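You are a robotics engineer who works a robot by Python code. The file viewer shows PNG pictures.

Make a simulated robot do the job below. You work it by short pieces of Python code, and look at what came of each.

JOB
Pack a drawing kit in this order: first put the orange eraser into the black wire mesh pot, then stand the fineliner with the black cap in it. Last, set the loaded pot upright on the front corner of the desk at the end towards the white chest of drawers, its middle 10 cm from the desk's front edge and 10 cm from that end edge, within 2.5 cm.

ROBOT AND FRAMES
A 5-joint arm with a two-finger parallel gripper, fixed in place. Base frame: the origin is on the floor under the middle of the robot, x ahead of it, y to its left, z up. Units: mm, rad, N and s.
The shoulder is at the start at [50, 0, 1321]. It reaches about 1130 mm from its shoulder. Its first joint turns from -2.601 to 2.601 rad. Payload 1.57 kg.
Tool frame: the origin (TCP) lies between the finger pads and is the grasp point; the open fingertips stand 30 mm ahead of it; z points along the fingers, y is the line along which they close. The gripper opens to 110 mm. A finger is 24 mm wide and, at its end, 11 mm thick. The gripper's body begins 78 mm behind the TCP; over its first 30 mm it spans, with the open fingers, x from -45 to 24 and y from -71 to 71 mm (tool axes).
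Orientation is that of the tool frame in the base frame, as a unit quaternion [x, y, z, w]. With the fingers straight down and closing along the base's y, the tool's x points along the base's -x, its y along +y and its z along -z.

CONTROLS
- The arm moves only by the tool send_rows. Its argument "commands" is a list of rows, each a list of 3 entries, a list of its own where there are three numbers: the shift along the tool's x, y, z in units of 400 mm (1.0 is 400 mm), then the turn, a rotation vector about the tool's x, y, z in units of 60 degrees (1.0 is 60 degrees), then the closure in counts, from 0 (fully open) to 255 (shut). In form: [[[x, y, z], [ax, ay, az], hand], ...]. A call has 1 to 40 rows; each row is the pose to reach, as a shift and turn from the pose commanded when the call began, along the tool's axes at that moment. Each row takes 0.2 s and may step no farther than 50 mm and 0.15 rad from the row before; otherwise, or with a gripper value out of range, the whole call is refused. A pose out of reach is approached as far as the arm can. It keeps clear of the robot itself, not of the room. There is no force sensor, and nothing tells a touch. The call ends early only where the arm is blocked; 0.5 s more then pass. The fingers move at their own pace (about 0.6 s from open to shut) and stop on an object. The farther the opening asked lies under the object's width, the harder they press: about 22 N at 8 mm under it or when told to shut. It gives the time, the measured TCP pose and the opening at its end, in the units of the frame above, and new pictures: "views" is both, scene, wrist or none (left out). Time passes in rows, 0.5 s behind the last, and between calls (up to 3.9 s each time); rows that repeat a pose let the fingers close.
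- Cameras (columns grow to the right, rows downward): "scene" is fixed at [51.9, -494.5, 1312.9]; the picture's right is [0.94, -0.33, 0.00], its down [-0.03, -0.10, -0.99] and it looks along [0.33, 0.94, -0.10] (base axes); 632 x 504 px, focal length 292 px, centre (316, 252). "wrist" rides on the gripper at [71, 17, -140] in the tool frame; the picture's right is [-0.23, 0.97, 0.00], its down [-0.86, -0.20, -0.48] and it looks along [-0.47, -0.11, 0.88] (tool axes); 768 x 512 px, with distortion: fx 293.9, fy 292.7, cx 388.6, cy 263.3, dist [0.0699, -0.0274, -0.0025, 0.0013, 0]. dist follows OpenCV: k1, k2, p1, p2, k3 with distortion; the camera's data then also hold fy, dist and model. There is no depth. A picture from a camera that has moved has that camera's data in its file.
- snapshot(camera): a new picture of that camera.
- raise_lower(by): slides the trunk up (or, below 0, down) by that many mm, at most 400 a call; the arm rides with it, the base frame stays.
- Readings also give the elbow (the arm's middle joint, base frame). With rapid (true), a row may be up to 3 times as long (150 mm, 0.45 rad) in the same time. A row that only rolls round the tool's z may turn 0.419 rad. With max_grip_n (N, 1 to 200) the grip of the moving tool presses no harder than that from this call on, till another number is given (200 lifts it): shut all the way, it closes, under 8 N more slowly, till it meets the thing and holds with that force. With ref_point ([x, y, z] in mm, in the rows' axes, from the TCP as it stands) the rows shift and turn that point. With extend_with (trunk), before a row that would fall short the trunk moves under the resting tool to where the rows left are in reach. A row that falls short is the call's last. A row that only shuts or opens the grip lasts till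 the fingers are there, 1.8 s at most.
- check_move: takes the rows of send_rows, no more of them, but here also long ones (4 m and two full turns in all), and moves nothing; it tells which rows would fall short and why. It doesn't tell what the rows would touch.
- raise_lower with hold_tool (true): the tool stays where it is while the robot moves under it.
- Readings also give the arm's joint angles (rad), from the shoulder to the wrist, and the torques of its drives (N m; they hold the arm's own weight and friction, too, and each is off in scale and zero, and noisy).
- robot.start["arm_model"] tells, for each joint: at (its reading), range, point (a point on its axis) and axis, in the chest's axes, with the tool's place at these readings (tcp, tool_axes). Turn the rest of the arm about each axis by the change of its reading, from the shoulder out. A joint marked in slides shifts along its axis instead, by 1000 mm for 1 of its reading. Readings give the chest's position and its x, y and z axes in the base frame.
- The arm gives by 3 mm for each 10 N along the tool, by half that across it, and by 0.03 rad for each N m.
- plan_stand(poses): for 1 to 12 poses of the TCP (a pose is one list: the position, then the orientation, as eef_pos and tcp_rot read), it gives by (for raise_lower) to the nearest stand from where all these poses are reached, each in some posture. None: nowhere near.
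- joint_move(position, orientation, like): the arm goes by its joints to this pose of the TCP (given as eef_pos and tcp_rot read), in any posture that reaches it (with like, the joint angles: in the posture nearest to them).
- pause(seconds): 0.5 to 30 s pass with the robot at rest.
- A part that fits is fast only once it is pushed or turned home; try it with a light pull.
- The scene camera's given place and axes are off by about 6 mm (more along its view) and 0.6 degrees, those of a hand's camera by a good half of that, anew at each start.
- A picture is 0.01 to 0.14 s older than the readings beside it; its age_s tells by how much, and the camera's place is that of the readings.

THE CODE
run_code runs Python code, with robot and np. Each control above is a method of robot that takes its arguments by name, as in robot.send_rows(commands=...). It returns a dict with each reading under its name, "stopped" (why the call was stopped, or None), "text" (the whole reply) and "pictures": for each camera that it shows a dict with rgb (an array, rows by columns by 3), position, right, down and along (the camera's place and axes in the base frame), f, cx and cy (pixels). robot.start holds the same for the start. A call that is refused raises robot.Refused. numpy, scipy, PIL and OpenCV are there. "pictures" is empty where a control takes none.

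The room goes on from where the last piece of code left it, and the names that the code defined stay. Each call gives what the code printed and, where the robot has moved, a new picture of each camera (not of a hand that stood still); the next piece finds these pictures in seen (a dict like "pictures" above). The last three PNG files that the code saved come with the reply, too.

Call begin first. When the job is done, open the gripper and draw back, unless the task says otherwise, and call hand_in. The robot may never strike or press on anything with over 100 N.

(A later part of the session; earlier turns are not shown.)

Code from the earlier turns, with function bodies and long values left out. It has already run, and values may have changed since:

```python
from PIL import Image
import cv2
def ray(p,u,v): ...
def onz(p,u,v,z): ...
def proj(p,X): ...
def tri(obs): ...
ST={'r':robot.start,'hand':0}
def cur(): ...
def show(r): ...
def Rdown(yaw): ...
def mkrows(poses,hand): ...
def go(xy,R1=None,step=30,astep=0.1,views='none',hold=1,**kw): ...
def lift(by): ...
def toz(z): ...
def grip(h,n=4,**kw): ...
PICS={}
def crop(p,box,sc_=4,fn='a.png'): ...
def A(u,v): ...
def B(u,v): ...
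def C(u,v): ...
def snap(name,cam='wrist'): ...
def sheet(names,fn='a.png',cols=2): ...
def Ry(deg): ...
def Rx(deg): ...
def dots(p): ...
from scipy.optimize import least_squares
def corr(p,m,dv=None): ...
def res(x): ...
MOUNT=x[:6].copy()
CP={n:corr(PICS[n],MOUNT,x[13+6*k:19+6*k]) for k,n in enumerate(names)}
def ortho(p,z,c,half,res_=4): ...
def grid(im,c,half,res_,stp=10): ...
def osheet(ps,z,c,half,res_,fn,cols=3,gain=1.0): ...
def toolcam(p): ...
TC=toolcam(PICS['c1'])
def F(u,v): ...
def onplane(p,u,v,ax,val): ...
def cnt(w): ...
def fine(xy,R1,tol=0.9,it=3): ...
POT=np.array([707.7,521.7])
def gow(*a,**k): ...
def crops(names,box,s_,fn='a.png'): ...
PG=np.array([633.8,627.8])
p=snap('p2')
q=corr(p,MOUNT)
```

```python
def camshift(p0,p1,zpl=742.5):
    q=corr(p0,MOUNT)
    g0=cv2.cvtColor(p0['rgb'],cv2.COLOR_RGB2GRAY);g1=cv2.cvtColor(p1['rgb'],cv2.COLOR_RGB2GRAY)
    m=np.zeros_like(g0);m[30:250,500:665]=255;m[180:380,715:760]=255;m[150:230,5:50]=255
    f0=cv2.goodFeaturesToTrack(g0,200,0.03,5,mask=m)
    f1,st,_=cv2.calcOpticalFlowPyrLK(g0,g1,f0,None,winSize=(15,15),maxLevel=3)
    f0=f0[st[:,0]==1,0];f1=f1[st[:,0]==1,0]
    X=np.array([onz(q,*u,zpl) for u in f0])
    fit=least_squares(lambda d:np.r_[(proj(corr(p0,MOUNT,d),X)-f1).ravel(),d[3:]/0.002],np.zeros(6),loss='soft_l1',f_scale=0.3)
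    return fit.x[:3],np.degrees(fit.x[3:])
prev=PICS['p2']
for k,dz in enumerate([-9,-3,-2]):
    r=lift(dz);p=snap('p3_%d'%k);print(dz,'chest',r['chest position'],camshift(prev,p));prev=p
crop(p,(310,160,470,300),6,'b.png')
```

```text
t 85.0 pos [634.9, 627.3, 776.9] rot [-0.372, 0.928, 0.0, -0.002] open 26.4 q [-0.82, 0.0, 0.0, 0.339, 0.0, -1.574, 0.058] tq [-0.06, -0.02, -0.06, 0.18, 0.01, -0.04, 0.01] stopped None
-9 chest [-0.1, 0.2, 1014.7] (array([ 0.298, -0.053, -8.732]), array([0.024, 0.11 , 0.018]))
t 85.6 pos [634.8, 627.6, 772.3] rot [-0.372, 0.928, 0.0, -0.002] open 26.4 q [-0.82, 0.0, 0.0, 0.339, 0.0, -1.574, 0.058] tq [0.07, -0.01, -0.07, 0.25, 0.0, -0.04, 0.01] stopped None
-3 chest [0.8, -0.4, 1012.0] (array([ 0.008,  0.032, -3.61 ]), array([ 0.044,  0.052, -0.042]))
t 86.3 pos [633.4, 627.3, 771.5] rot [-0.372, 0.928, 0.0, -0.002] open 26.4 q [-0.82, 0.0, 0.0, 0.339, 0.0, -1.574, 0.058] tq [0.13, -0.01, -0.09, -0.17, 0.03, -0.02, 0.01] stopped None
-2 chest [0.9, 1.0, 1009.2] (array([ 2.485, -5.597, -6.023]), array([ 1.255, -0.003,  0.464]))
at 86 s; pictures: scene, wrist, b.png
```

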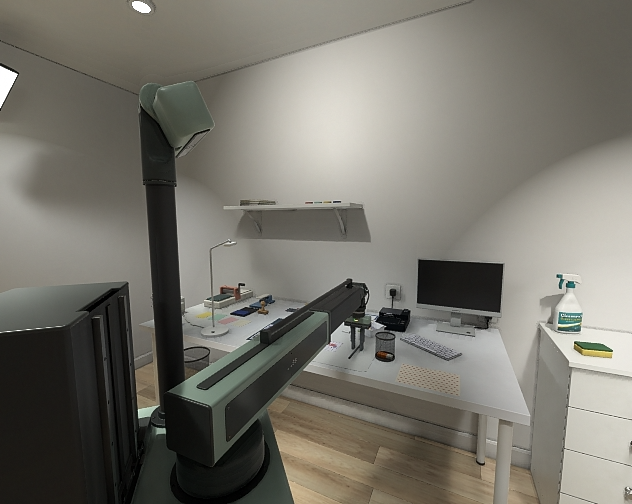

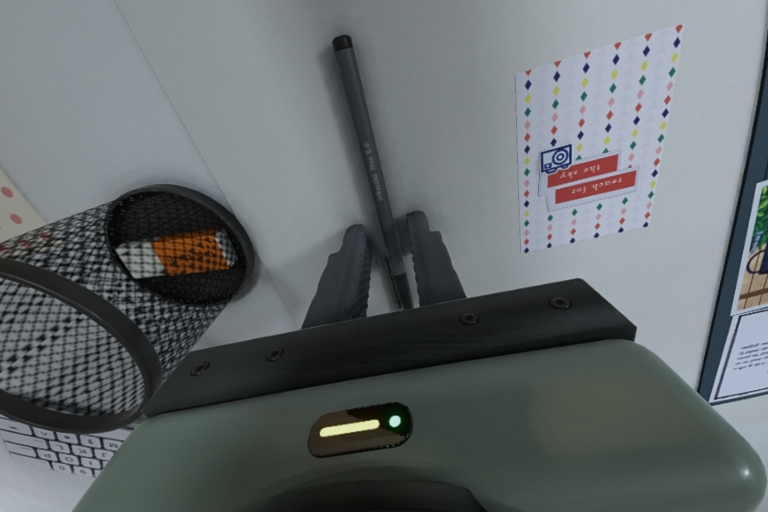

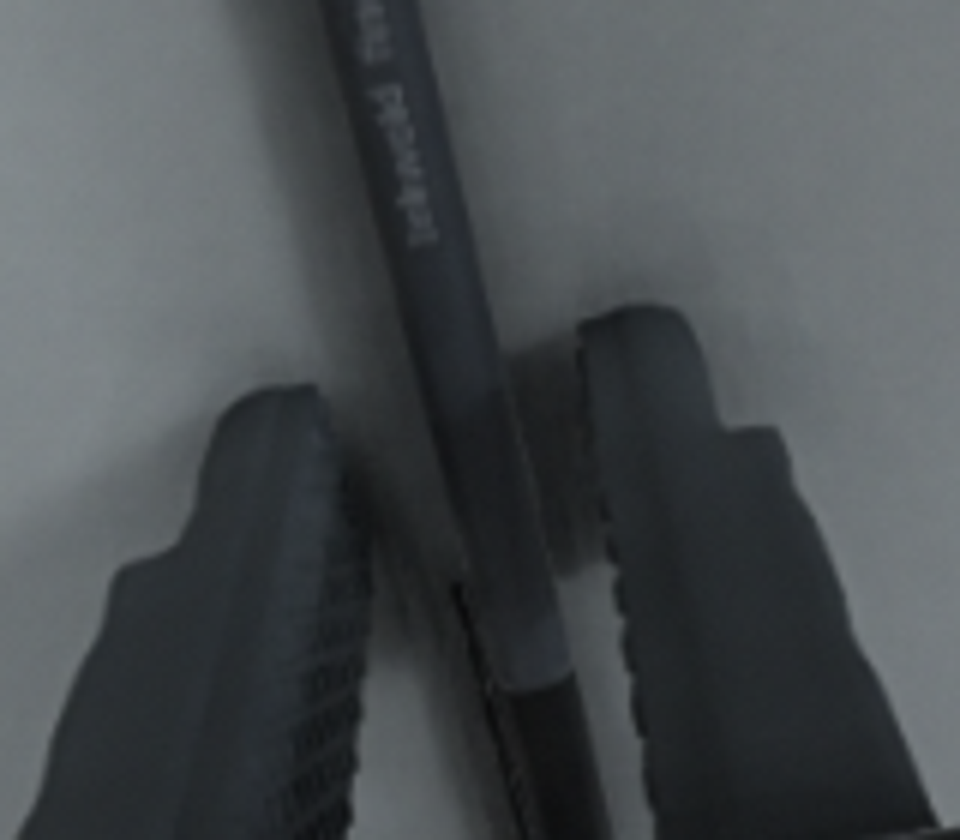

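```python
def normp(p):
    g=p['rgb'].astype(np.float32);b=cv2.GaussianBlur(g,(0,0),12)
    q=dict(p);q['rgb']=np.clip(g/(b+3)*128,0,255).astype(np.uint8);return q
print(camshift(normp(PICS['p3_1']),normp(PICS['p3_2'])))
grip(255,n=8,max_grip_n=15);snap('p4')
lift(20);snap('p5')
crops(['p3_2','p4','p5'],(300,20,480,320),3)
```

```text
(array([ 0.038, -0.051, -1.532]), array([0.018, 0.029, 0.002]))
t 89.2 pos [633.6, 627.4, 771.5] rot [-0.372, 0.928, 0.001, 0.001] open 8.0 q [-0.82, 0.0, 0.0, 0.337, 0.003, -1.567, 0.056] tq [0.06, -0.03, -0.07, -0.22, 0.01, -0.01, 0.01] stopped None
t 90.0 pos [635.0, 627.7, 793.5] rot [-0.372, 0.928, 0.001, 0.001] open 8.0 q [-0.82, 0.0, 0.0, 0.337, 0.003, -1.567, 0.056] tq [0.44, -0.01, -0.07, -0.29, 0.04, 0.01, 0.0] stopped None
at 90 s; pictures: scene, wrist, a.png
```

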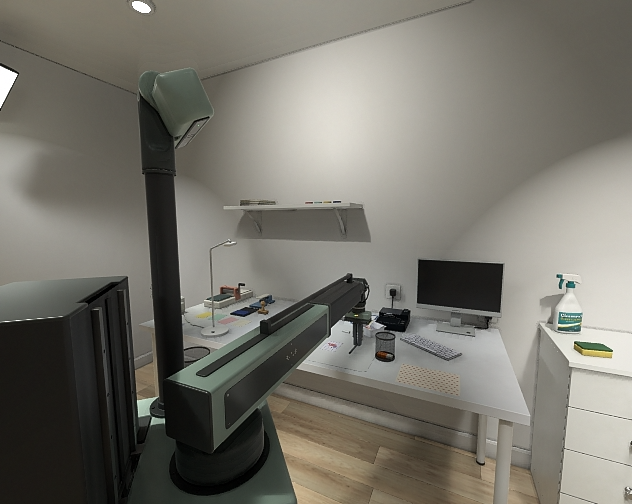

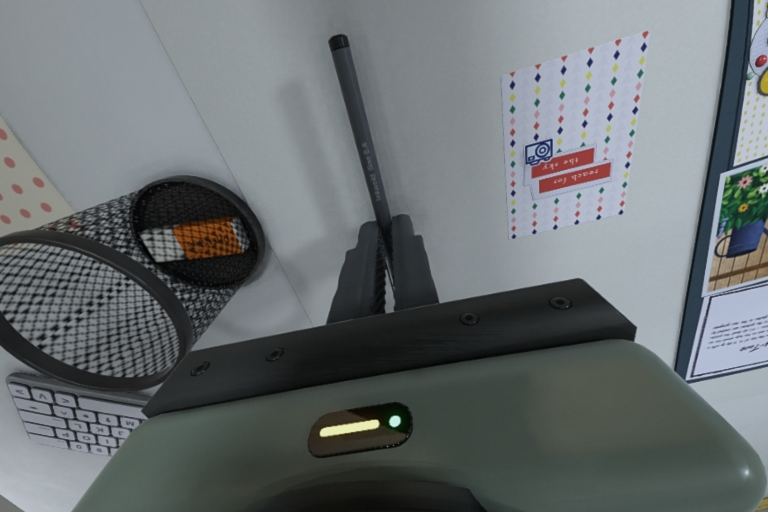

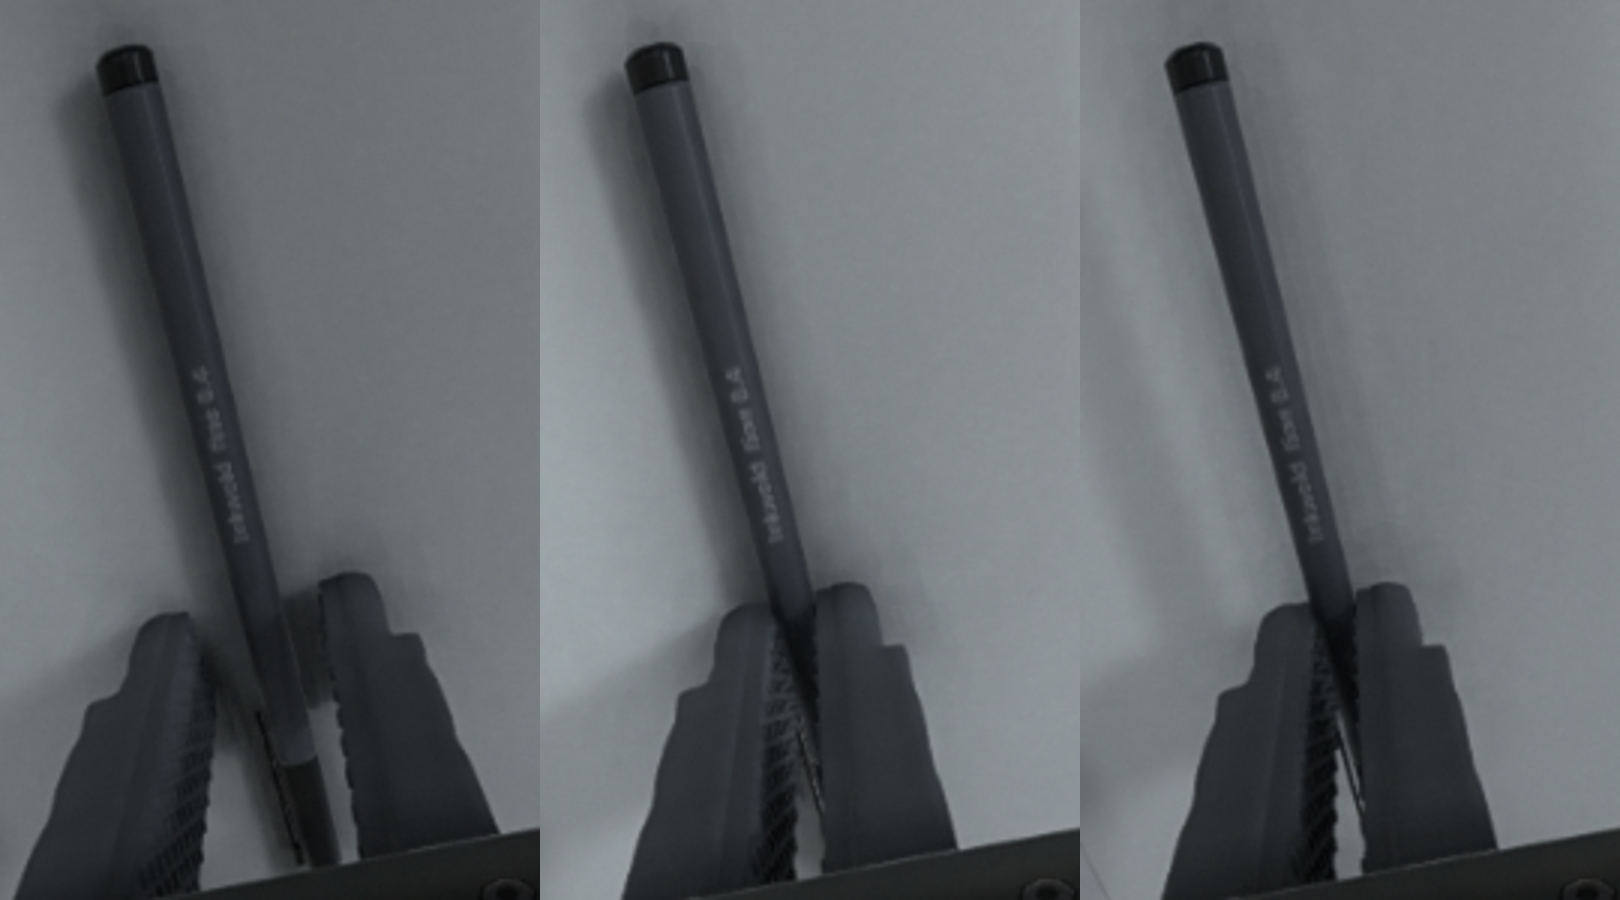

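```python
toz(930)
hd=np.degrees(np.arctan2(POT[1],POT[0]-50));U=np.array([np.cos(np.radians(hd)),np.sin(np.radians(hd))])
RP=Rdown(180+hd)*Ry(-65)
TAIL=np.array([101,0,25.])
tgt=POT-26.5*U-RP.apply(TAIL)[:2]
print(tgt,RP.as_matrix())
gow(tgt,RP,step=20,astep=0.06);fine(tgt,RP,tol=1.5)
P,R=cur();print('tail',P+R.apply(TAIL))
p=snap('p6')
```

```text
t 91.9 pos [633.9, 626.9, 929.5] rot [-0.372, 0.928, 0.001, 0.001] open 8.0 q [-0.819, 0.0, 0.0, 0.337, 0.003, -1.567, 0.056] tq [0.2, 0.0, -0.06, -0.15, 0.05, 0.01, -0.01] stopped None
[702.629 517.677] [[-0.331 -0.621  0.71 ]
 [-0.263  0.783  0.563]
 [-0.906  0.    -0.423]]
t 98.0 pos [703.8, 518.4, 1065.6] rot [-0.278, 0.796, 0.178, 0.508] open 7.9 q [-0.668, 0.0, 0.0, 0.099, 0.007, -0.435, -0.007] tq [0.06, -0.02, -0.07, 0.22, -0.01, 1.1, 0.03] stopped None
tail [688.229 506.119 963.459]
at 98 s; pictures: scene, wrist
```

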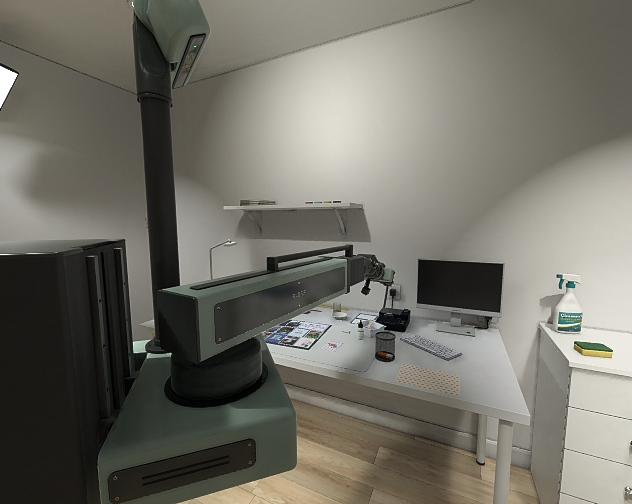

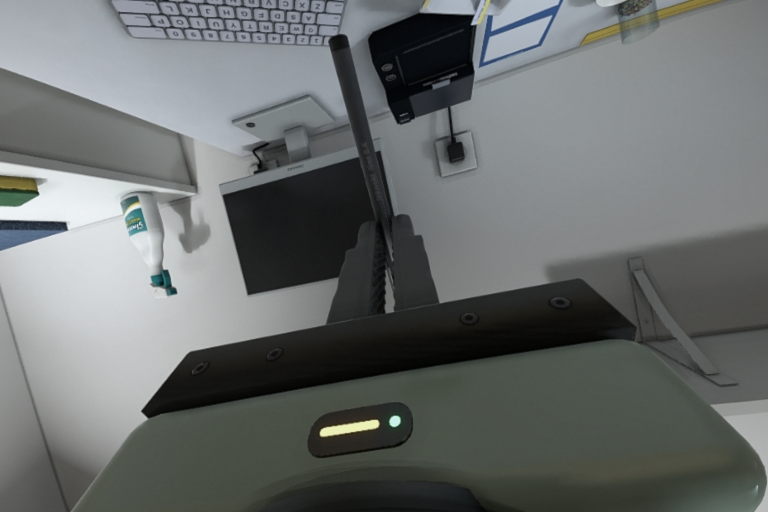

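```python
print('tail in tool',onplane(TC,338.3,37,2,24.5))
P,R=cur();lift(850-(P+R.apply(TAIL))[2])
P,R=cur();print('tail',P+R.apply(TAIL))
p=snap('p7');q=corr(p,MOUNT)
def overlay(q,fn,box,s_,extra=[]):
    im=np.array(Image.fromarray(q['rgb']).crop(box).resize((int((box[2]-box[0])*s_),int((box[3]-box[1])*s_)),Image.BICUBIC))
    th=np.linspace(0,2*np.pi,60)
    for z,r_ in((839,41),(741,41)):
        uv=proj(q,np.c_[POT[0]+r_*np.cos(th),POT[1]+r_*np.sin(th),np.full(60,z)])
        for u in uv: 
            if np.abs(u).max()<2000: cv2.circle(im,(int((u[0]+.5-box[0])*s_),int((u[1]+.5-box[1])*s_)),1,(0,255,0),-1)
    for X in extra:
        u=proj(q,X)[0];cv2.circle(im,(int((u[0]+.5-box[0])*s_),int((u[1]+.5-box[1])*s_)),3,(255,0,0),-1)
    Image.fromarray(im).save(fn)
overlay(q,'a.png',(200,0,500,240),4,[P+R.apply(TAIL)])
sn=robot.snapshot(camera='scene')['pictures']['scene']
crop(sn,(340,280,430,380),9,'b.png')
```

```text
tail in tool [100.15    1.557  24.5  ]
t 99.9 pos [704.2, 518.2, 951.8] rot [-0.278, 0.797, 0.177, 0.506] open 7.9 q [-0.668, 0.0, 0.0, 0.099, 0.007, -0.438, -0.009] tq [-0.39, -0.02, -0.08, -0.03, -0.05, 1.05, 0.06] stopped None
tail [688.247 505.62  849.755]
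at 100 s; pictures: scene, wrist, a.png, b.png
```

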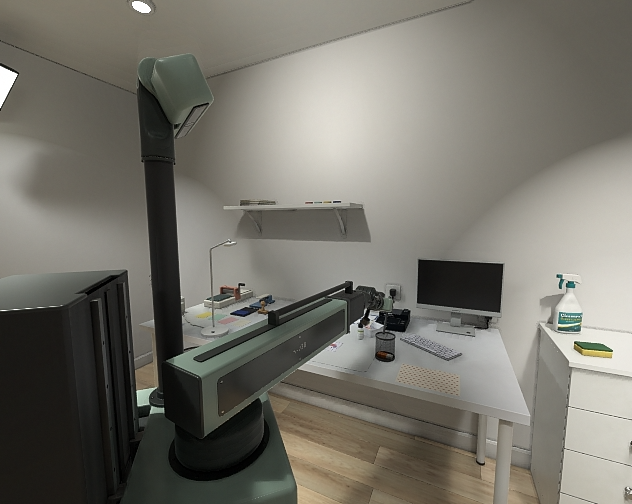

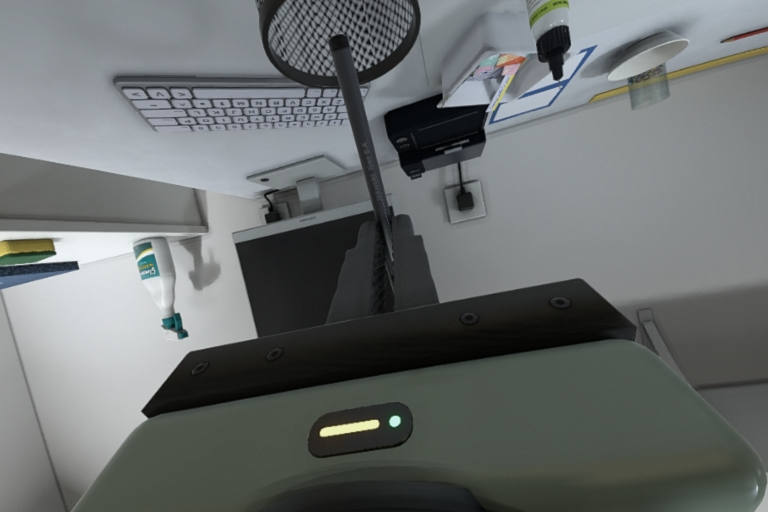

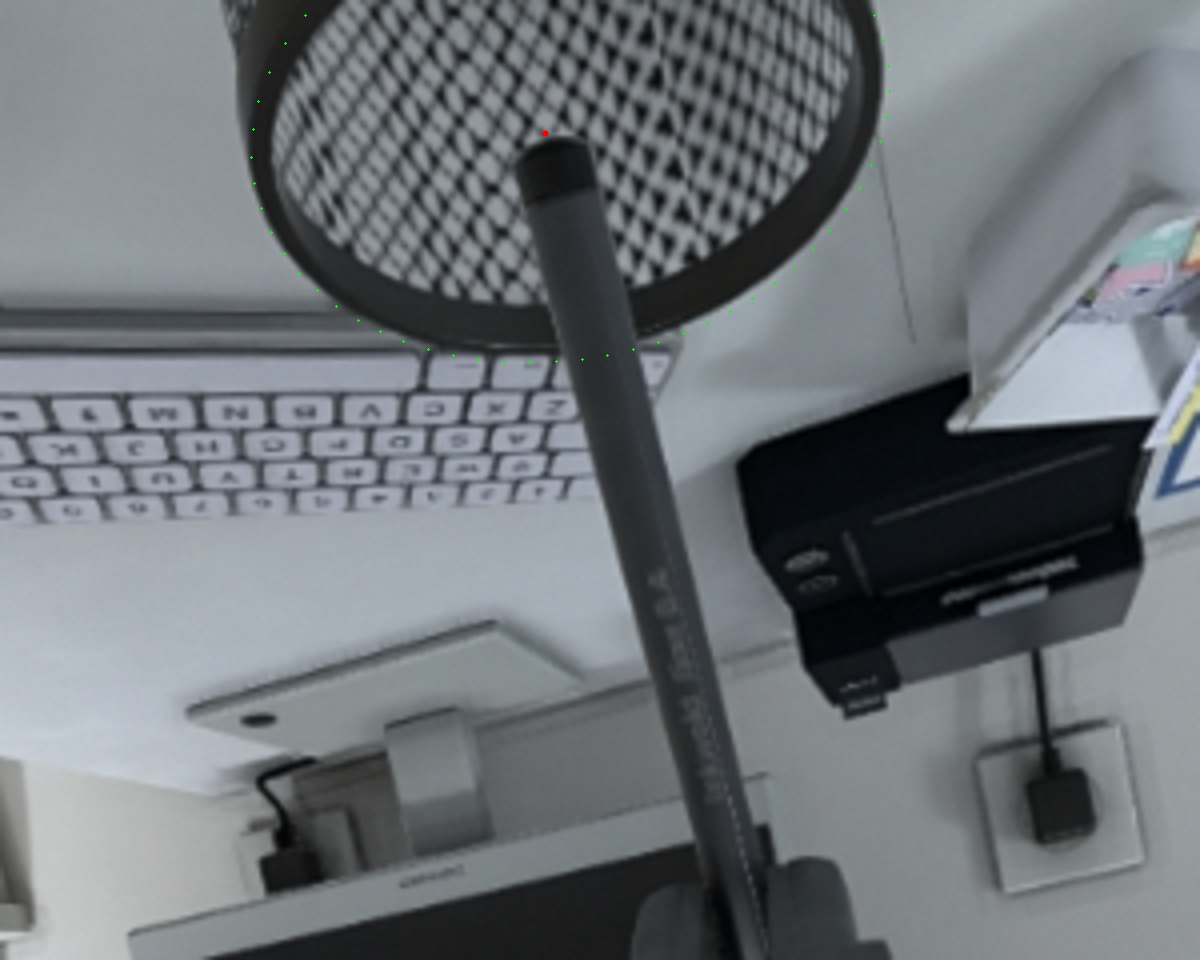

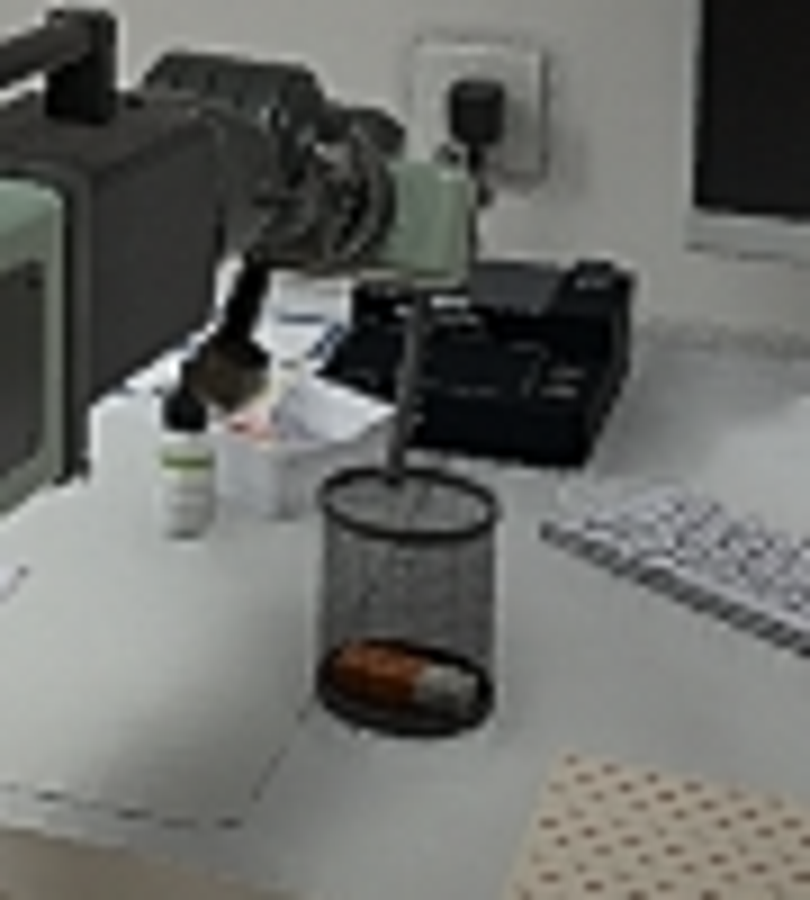

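```python
lift(-45);snap('p8')
lift(-43)
P,R=cur();print('tail',P+R.apply(TAIL))
p=snap('p9');q=corr(p,MOUNT)
overlay(q,'a.png',(220,0,520,300),3.5,[P+R.apply(TAIL)])
sn=robot.snapshot(camera='scene')['pictures']['scene']
crop(sn,(340,290,430,390),9,'b.png')
```

```text
t 100.8 pos [704.9, 518.0, 907.1] rot [-0.278, 0.796, 0.177, 0.507] open 7.9 q [-0.668, 0.0, 0.0, 0.099, 0.009, -0.436, -0.009] tq [0.34, -0.01, -0.07, -0.24, 0.01, 1.19, 0.02] stopped None
t 101.9 pos [704.4, 517.4, 865.1] rot [-0.278, 0.797, 0.177, 0.506] open 7.9 q [-0.668, 0.0, 0.0, 0.099, 0.007, -0.438, -0.007] tq [-0.17, -0.02, -0.07, 0.13, -0.02, 1.05, 0.03] stopped None
tail [688.447 504.82  763.055]
at 102 s; pictures: scene, wrist, a.png, b.png
```

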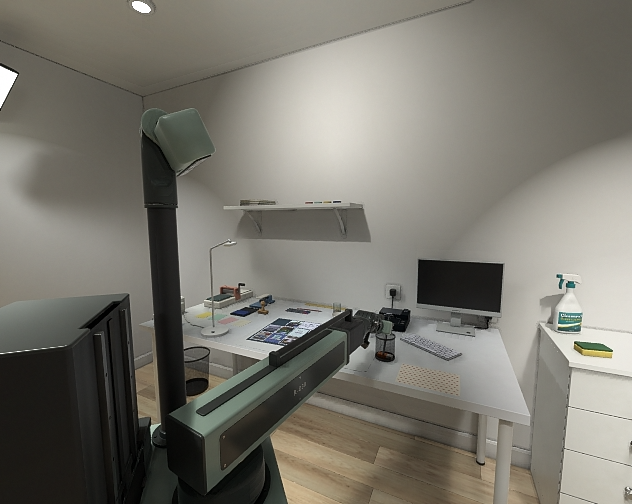

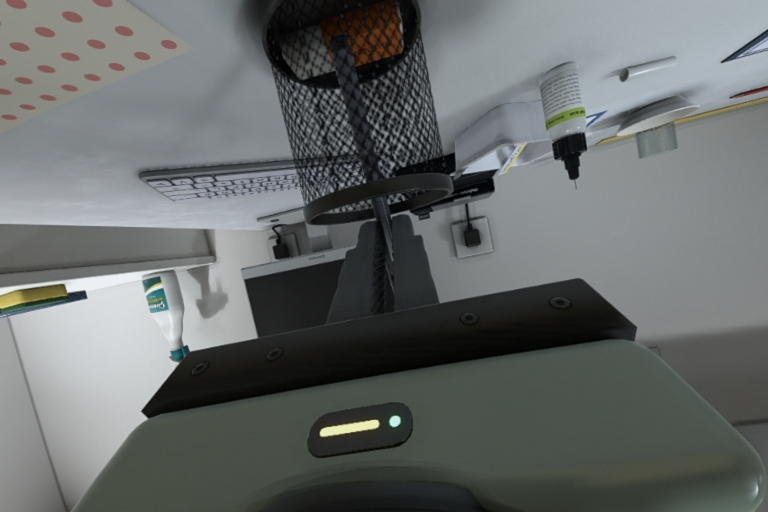

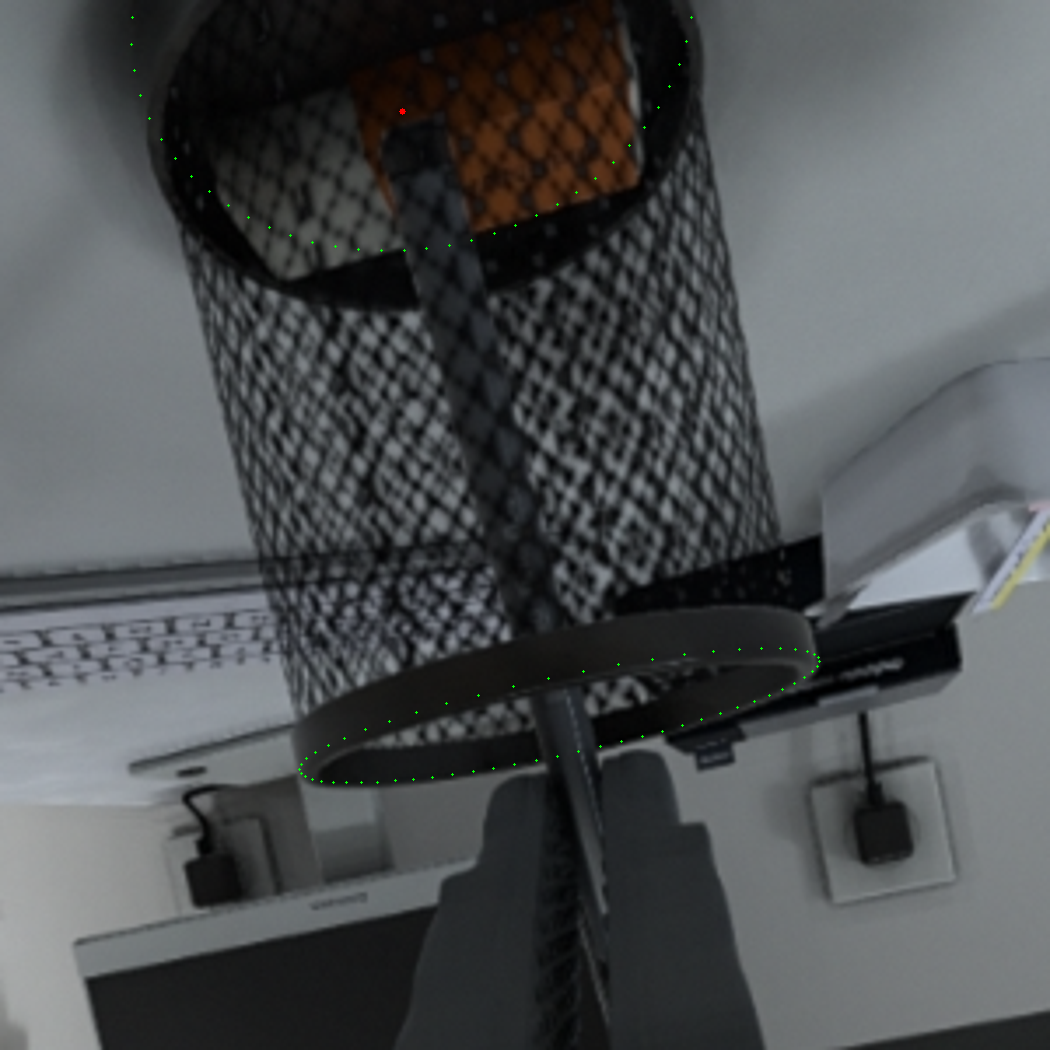

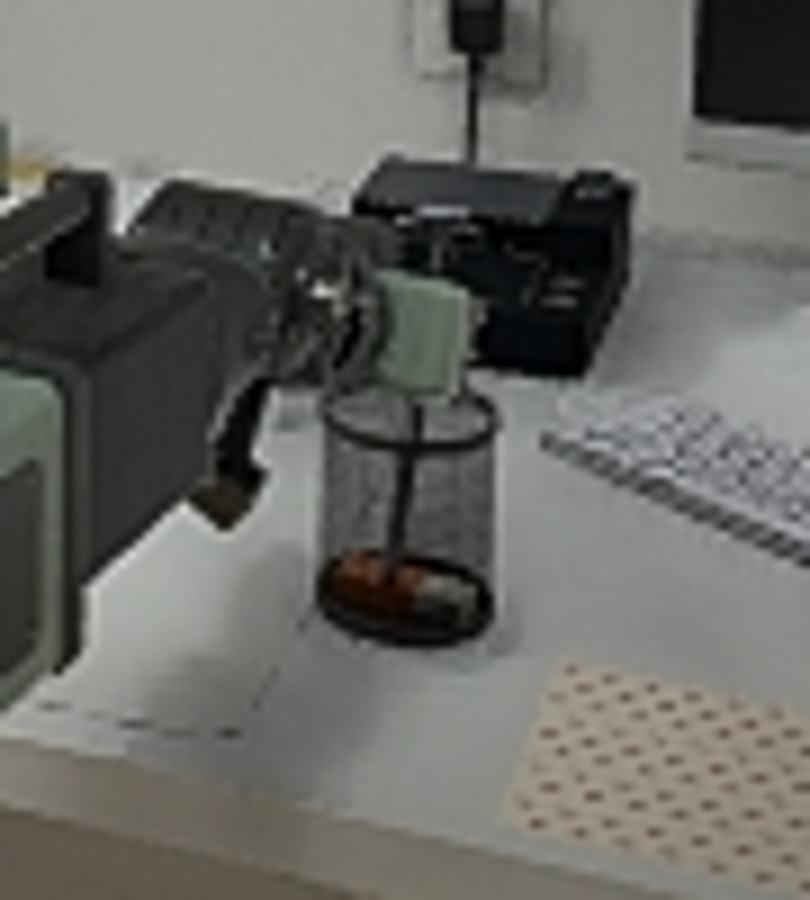

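```python
lift(-13);snap('p10')
P,R=cur();print('tail',P+R.apply(TAIL))
lift(-3);snap('p11')
P,R=cur();print('tail',P+R.apply(TAIL))
crops(['p9','p10','p11'],(260,0,470,270),2.8)
```

```text
t 102.7 pos [704.4, 517.9, 851.2] rot [-0.278, 0.796, 0.177, 0.507] open 7.9 q [-0.668, 0.0, 0.0, 0.099, 0.007, -0.436, -0.007] tq [-0.21, -0.02, -0.07, -0.24, 0.0, 1.04, 0.02] stopped None
tail [688.715 505.41  749.102]
t 103.3 pos [703.7, 518.1, 849.3] rot [-0.278, 0.797, 0.176, 0.507] open 7.9 q [-0.668, 0.0, 0.0, 0.099, 0.007, -0.44, -0.009] tq [-0.71, -0.03, -0.08, 0.11, 0.01, 0.45, 0.09] stopped None
tail [687.949 505.436 747.234]
at 103 s; pictures: scene, wrist, a.png
```

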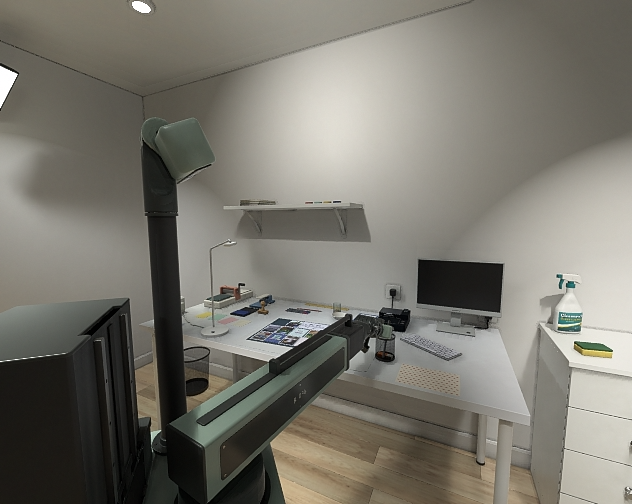

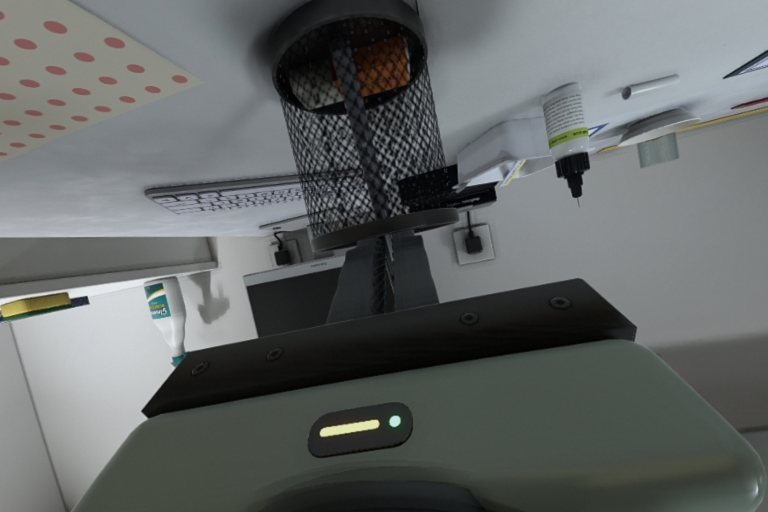

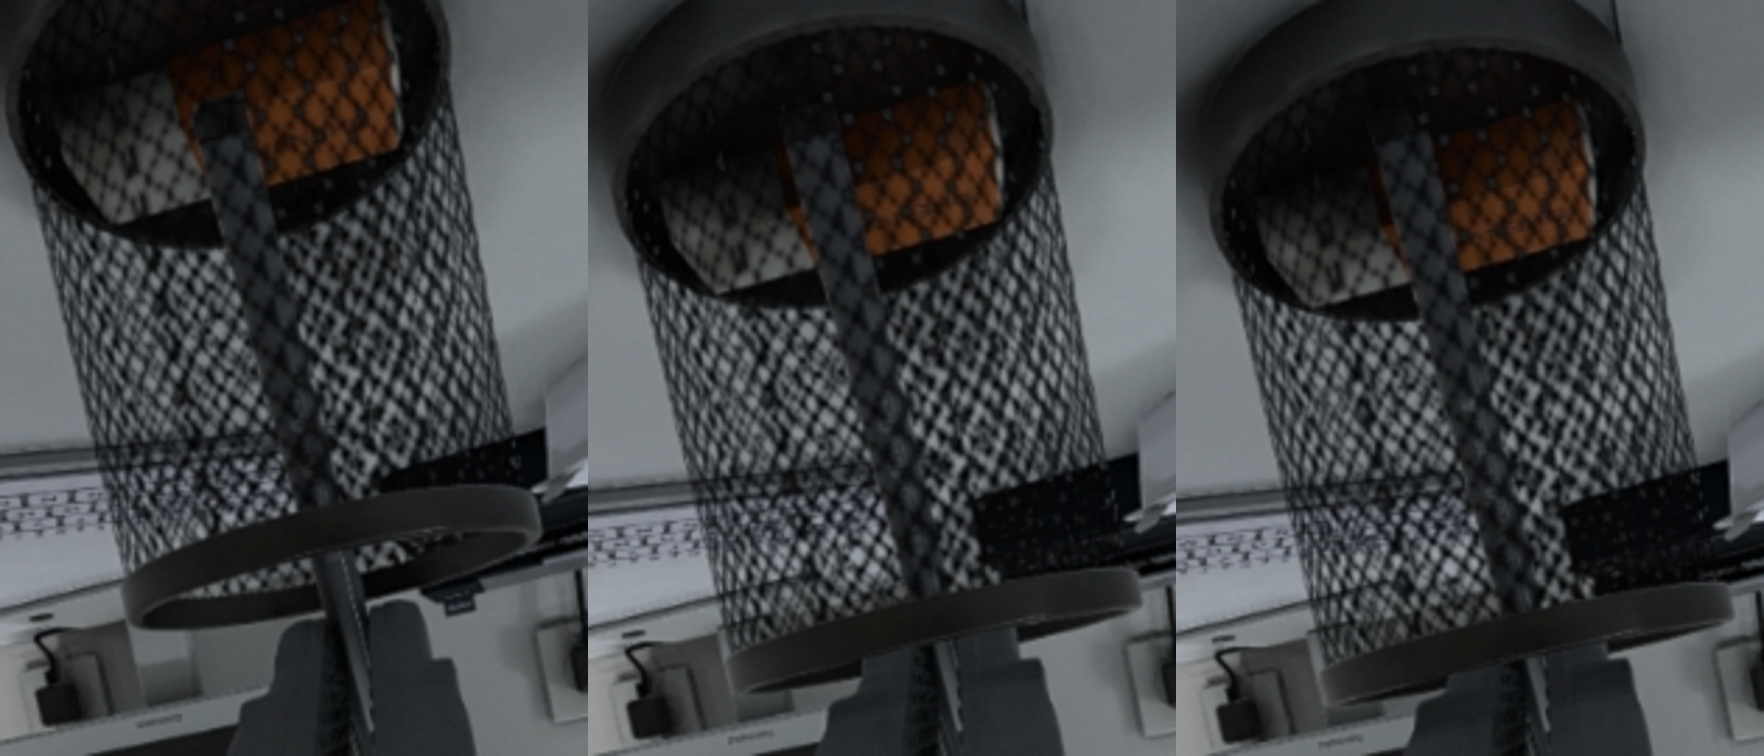

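```python
grip(cnt(18),n=7);snap('p12')
lift(20);snap('p13')
crops(['p11','p12','p13'],(260,0,470,300),2.8)
```

```text
t 105.3 pos [703.7, 518.1, 849.1] rot [-0.278, 0.797, 0.176, 0.507] open 17.8 q [-0.668, 0.0, 0.0, 0.099, 0.007, -0.44, -0.009] tq [0.07, 0.0, -0.08, -0.04, 0.01, 1.11, 0.02] stopped None
t 106.3 pos [704.2, 516.9, 868.3] rot [-0.278, 0.797, 0.176, 0.506] open 17.8 q [-0.668, 0.0, 0.0, 0.099, 0.007, -0.44, -0.009] tq [0.06, -0.03, -0.07, -0.39, 0.01, 1.19, 0.02] stopped None
at 106 s; pictures: scene, wrist, a.png
```

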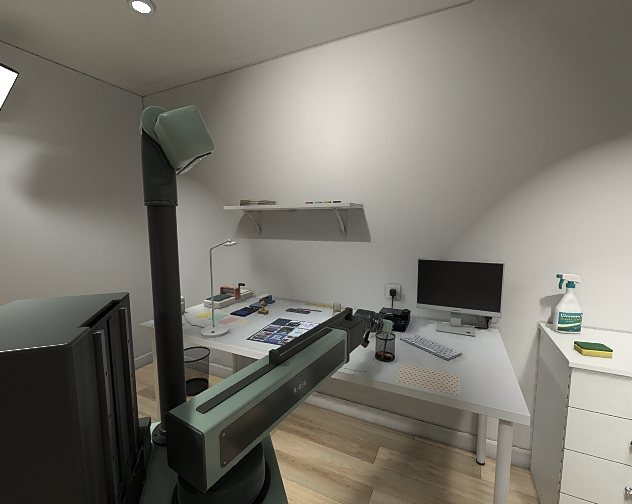

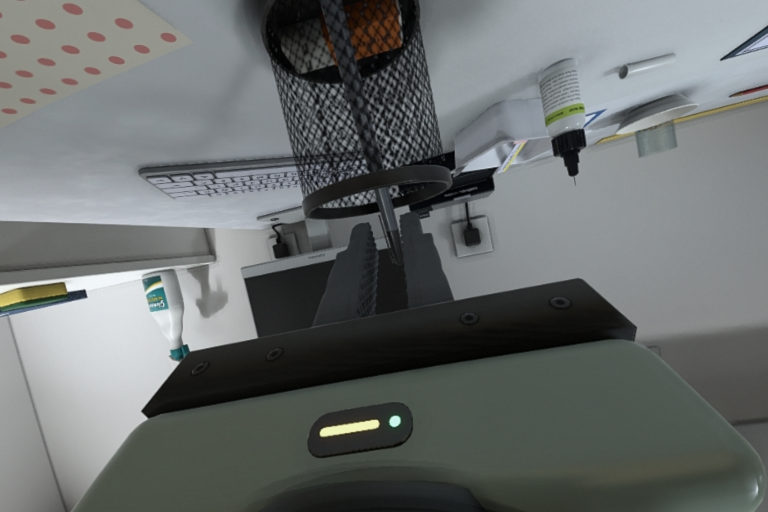

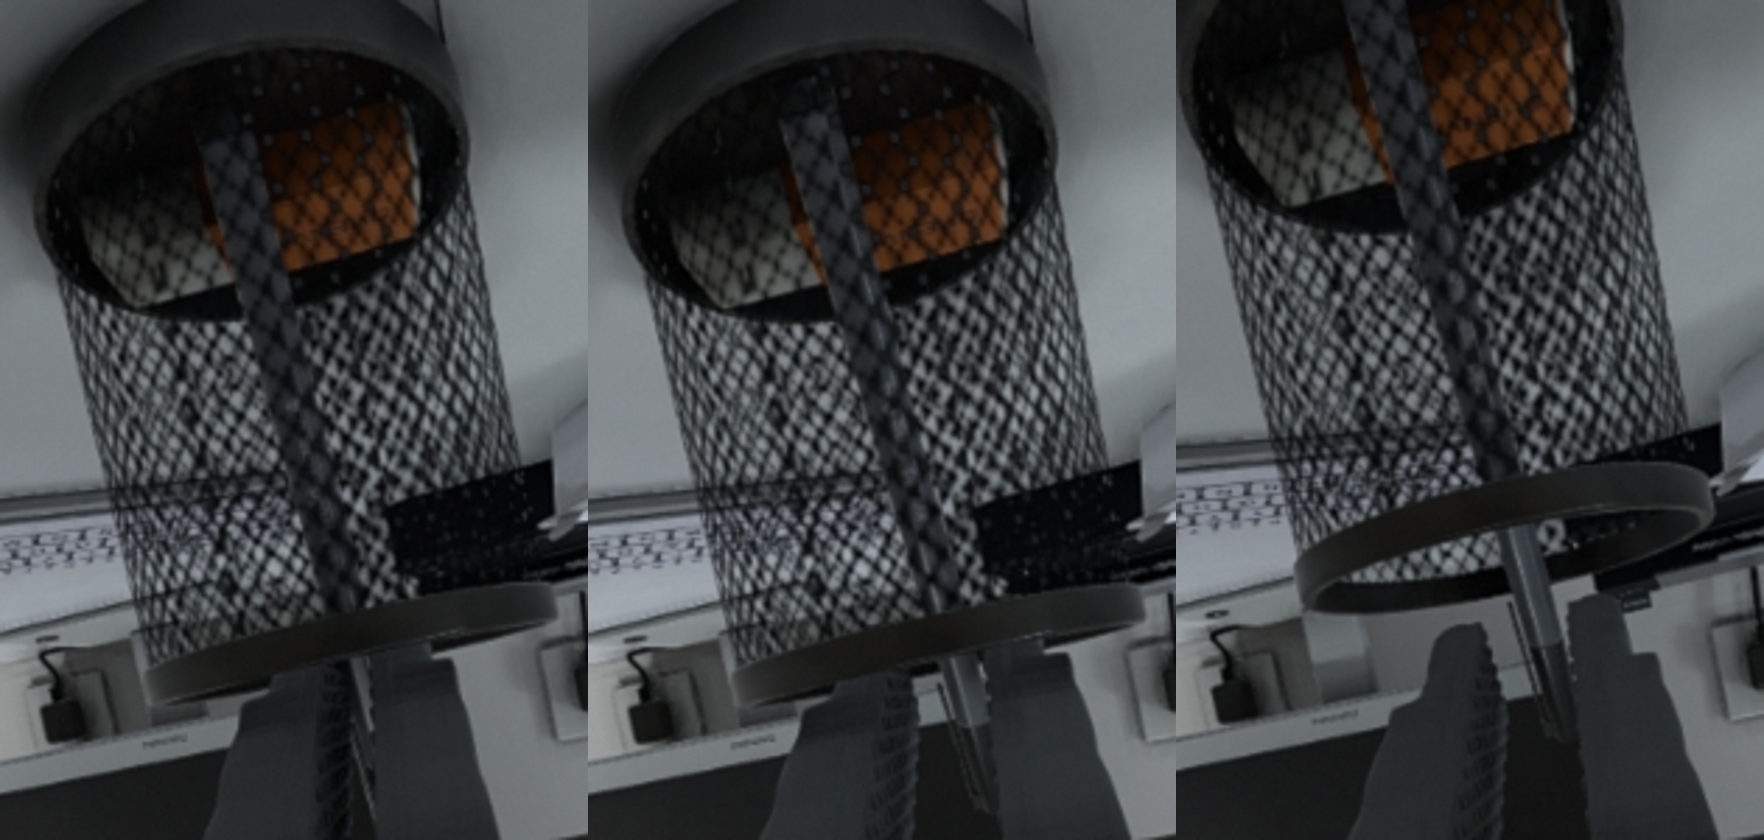

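```python
lift(230)
ST['hand']=0
RG=Rdown(180+hd)
gow(POT+35*U,RG);snap('g1')
gow(POT,RG);fine(POT,RG,tol=1.3);snap('g2')
ps=[corr(PICS[n],MOUNT) for n in('g1','g2')]
osheet(ps,839,(715,528),70,5,'a.png',cols=2,gain=1.4)
sn=robot.snapshot(camera='scene')['pictures']['scene']
crop(sn,(340,280,430,380),9,'b.png')
```

```text
t 109.3 pos [703.6, 518.2, 1097.6] rot [-0.278, 0.797, 0.178, 0.506] open 17.8 q [-0.668, 0.0, 0.0, 0.099, 0.01, -0.438, -0.009] tq [-0.24, -0.01, -0.07, 0.19, -0.05, 1.02, 0.06] stopped None
t 113.3 pos [737.1, 543.9, 960.6] rot [-0.329, 0.944, 0.003, 0.001] open 110.0 q [-0.668, 0.0, 0.0, 0.354, 0.003, -1.567, -0.002] tq [0.23, -0.01, -0.08, -0.53, 0.11, -0.11, -0.04] stopped None
t 114.2 pos [705.9, 520.3, 961.0] rot [-0.329, 0.944, 0.0, -0.002] open 110.0 q [-0.67, 0.0, 0.0, 0.319, 0.0, -1.574, 0.0] tq [0.24, -0.01, -0.07, -0.24, 0.01, -0.12, 0.01] stopped None
t 114.9 pos [708.7, 523.2, 960.7] rot [-0.329, 0.944, -0.004, 0.001] open 110.0 q [-0.674, 0.0, 0.0, 0.319, -0.009, -1.571, 0.003] tq [0.13, -0.03, -0.07, -0.26, 0.0, 0.0, -0.01] stopped None
t 115.6 pos [707.3, 521.6, 961.0] rot [-0.329, 0.944, 0.002, 0.001] open 110.0 q [-0.668, 0.0, 0.0, 0.318, 0.003, -1.567, -0.002] tq [0.22, -0.03, -0.08, -0.08, -0.02, -0.06, 0.02] stopped None
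at 116 s; pictures: scene, wrist, a.png, b.png
```

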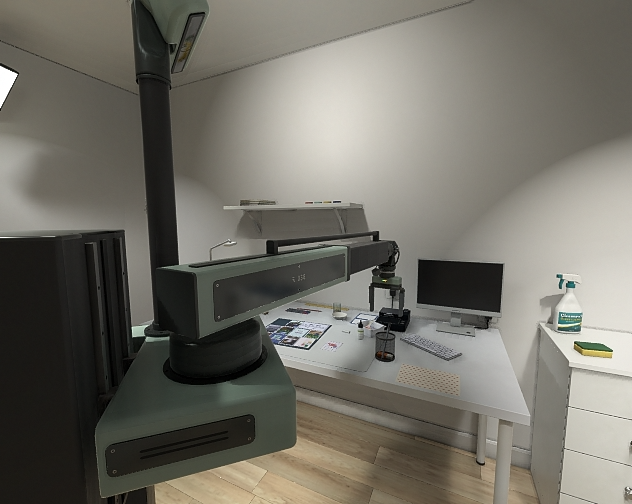

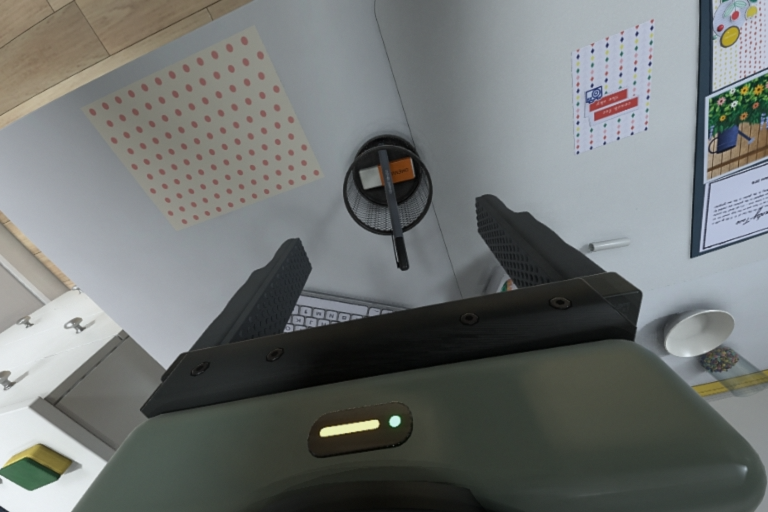

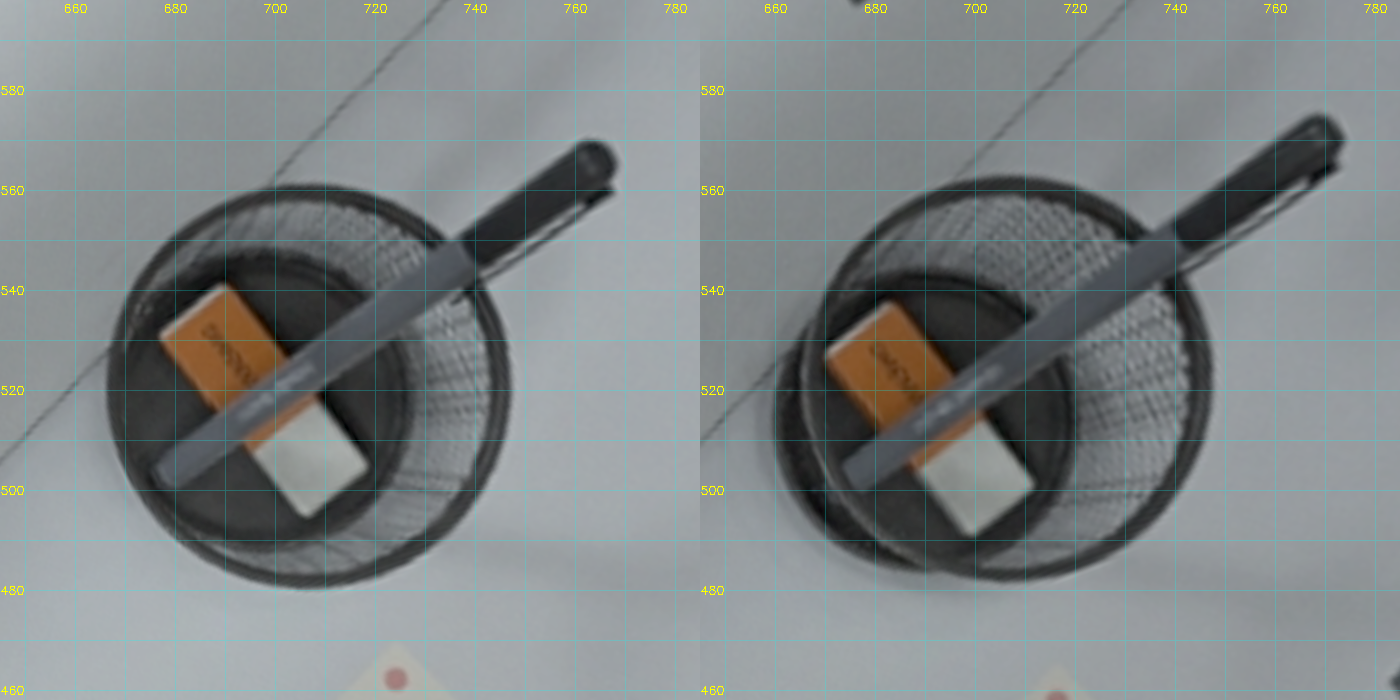

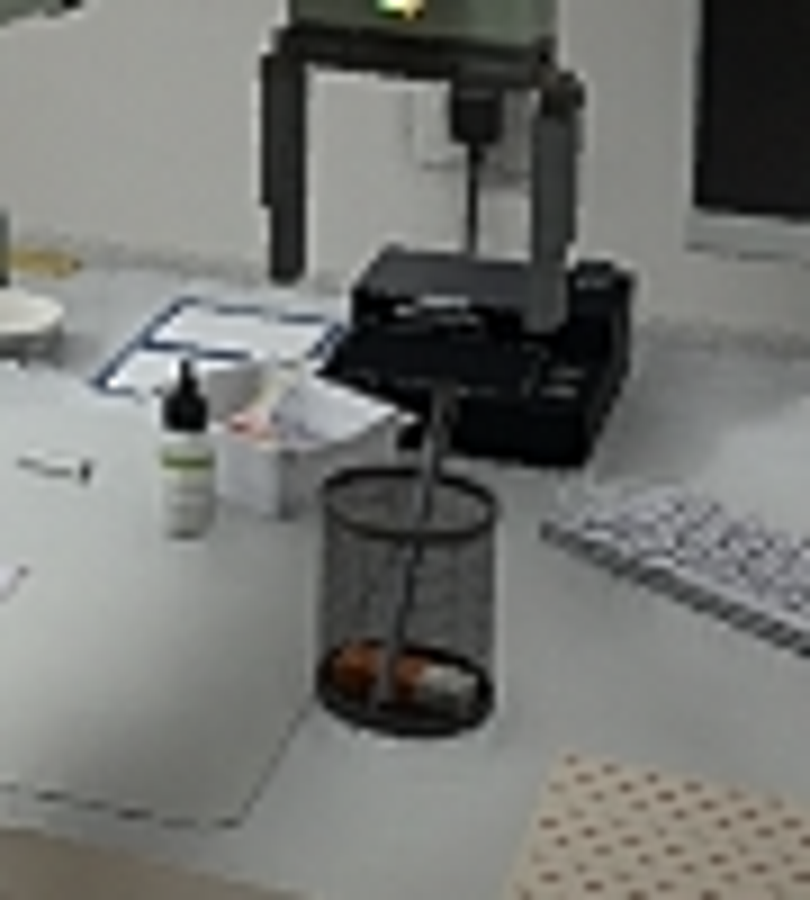

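```python
toz(880);snap('g3')
toz(824);p=snap('g4')
crops(['g3','g4'],(240,130,560,340),2.6)
sn=robot.snapshot(camera='scene')['pictures']['scene']
crop(sn,(340,280,430,380),9,'b.png')
```

```text
t 117.1 pos [708.3, 520.4, 880.7] rot [-0.329, 0.944, 0.002, 0.001] open 110.0 q [-0.668, 0.0, 0.0, 0.318, 0.003, -1.567, -0.002] tq [0.29, -0.03, -0.09, -0.12, 0.0, -0.02, 0.01] stopped None
t 118.3 pos [707.8, 521.7, 822.2] rot [-0.329, 0.944, 0.002, 0.001] open 110.0 q [-0.668, 0.0, 0.0, 0.318, 0.003, -1.567, -0.002] tq [0.33, -0.03, -0.07, -0.31, 0.01, -0.01, 0.0] stopped None
at 118 s; pictures: scene, wrist, a.png, b.png
```

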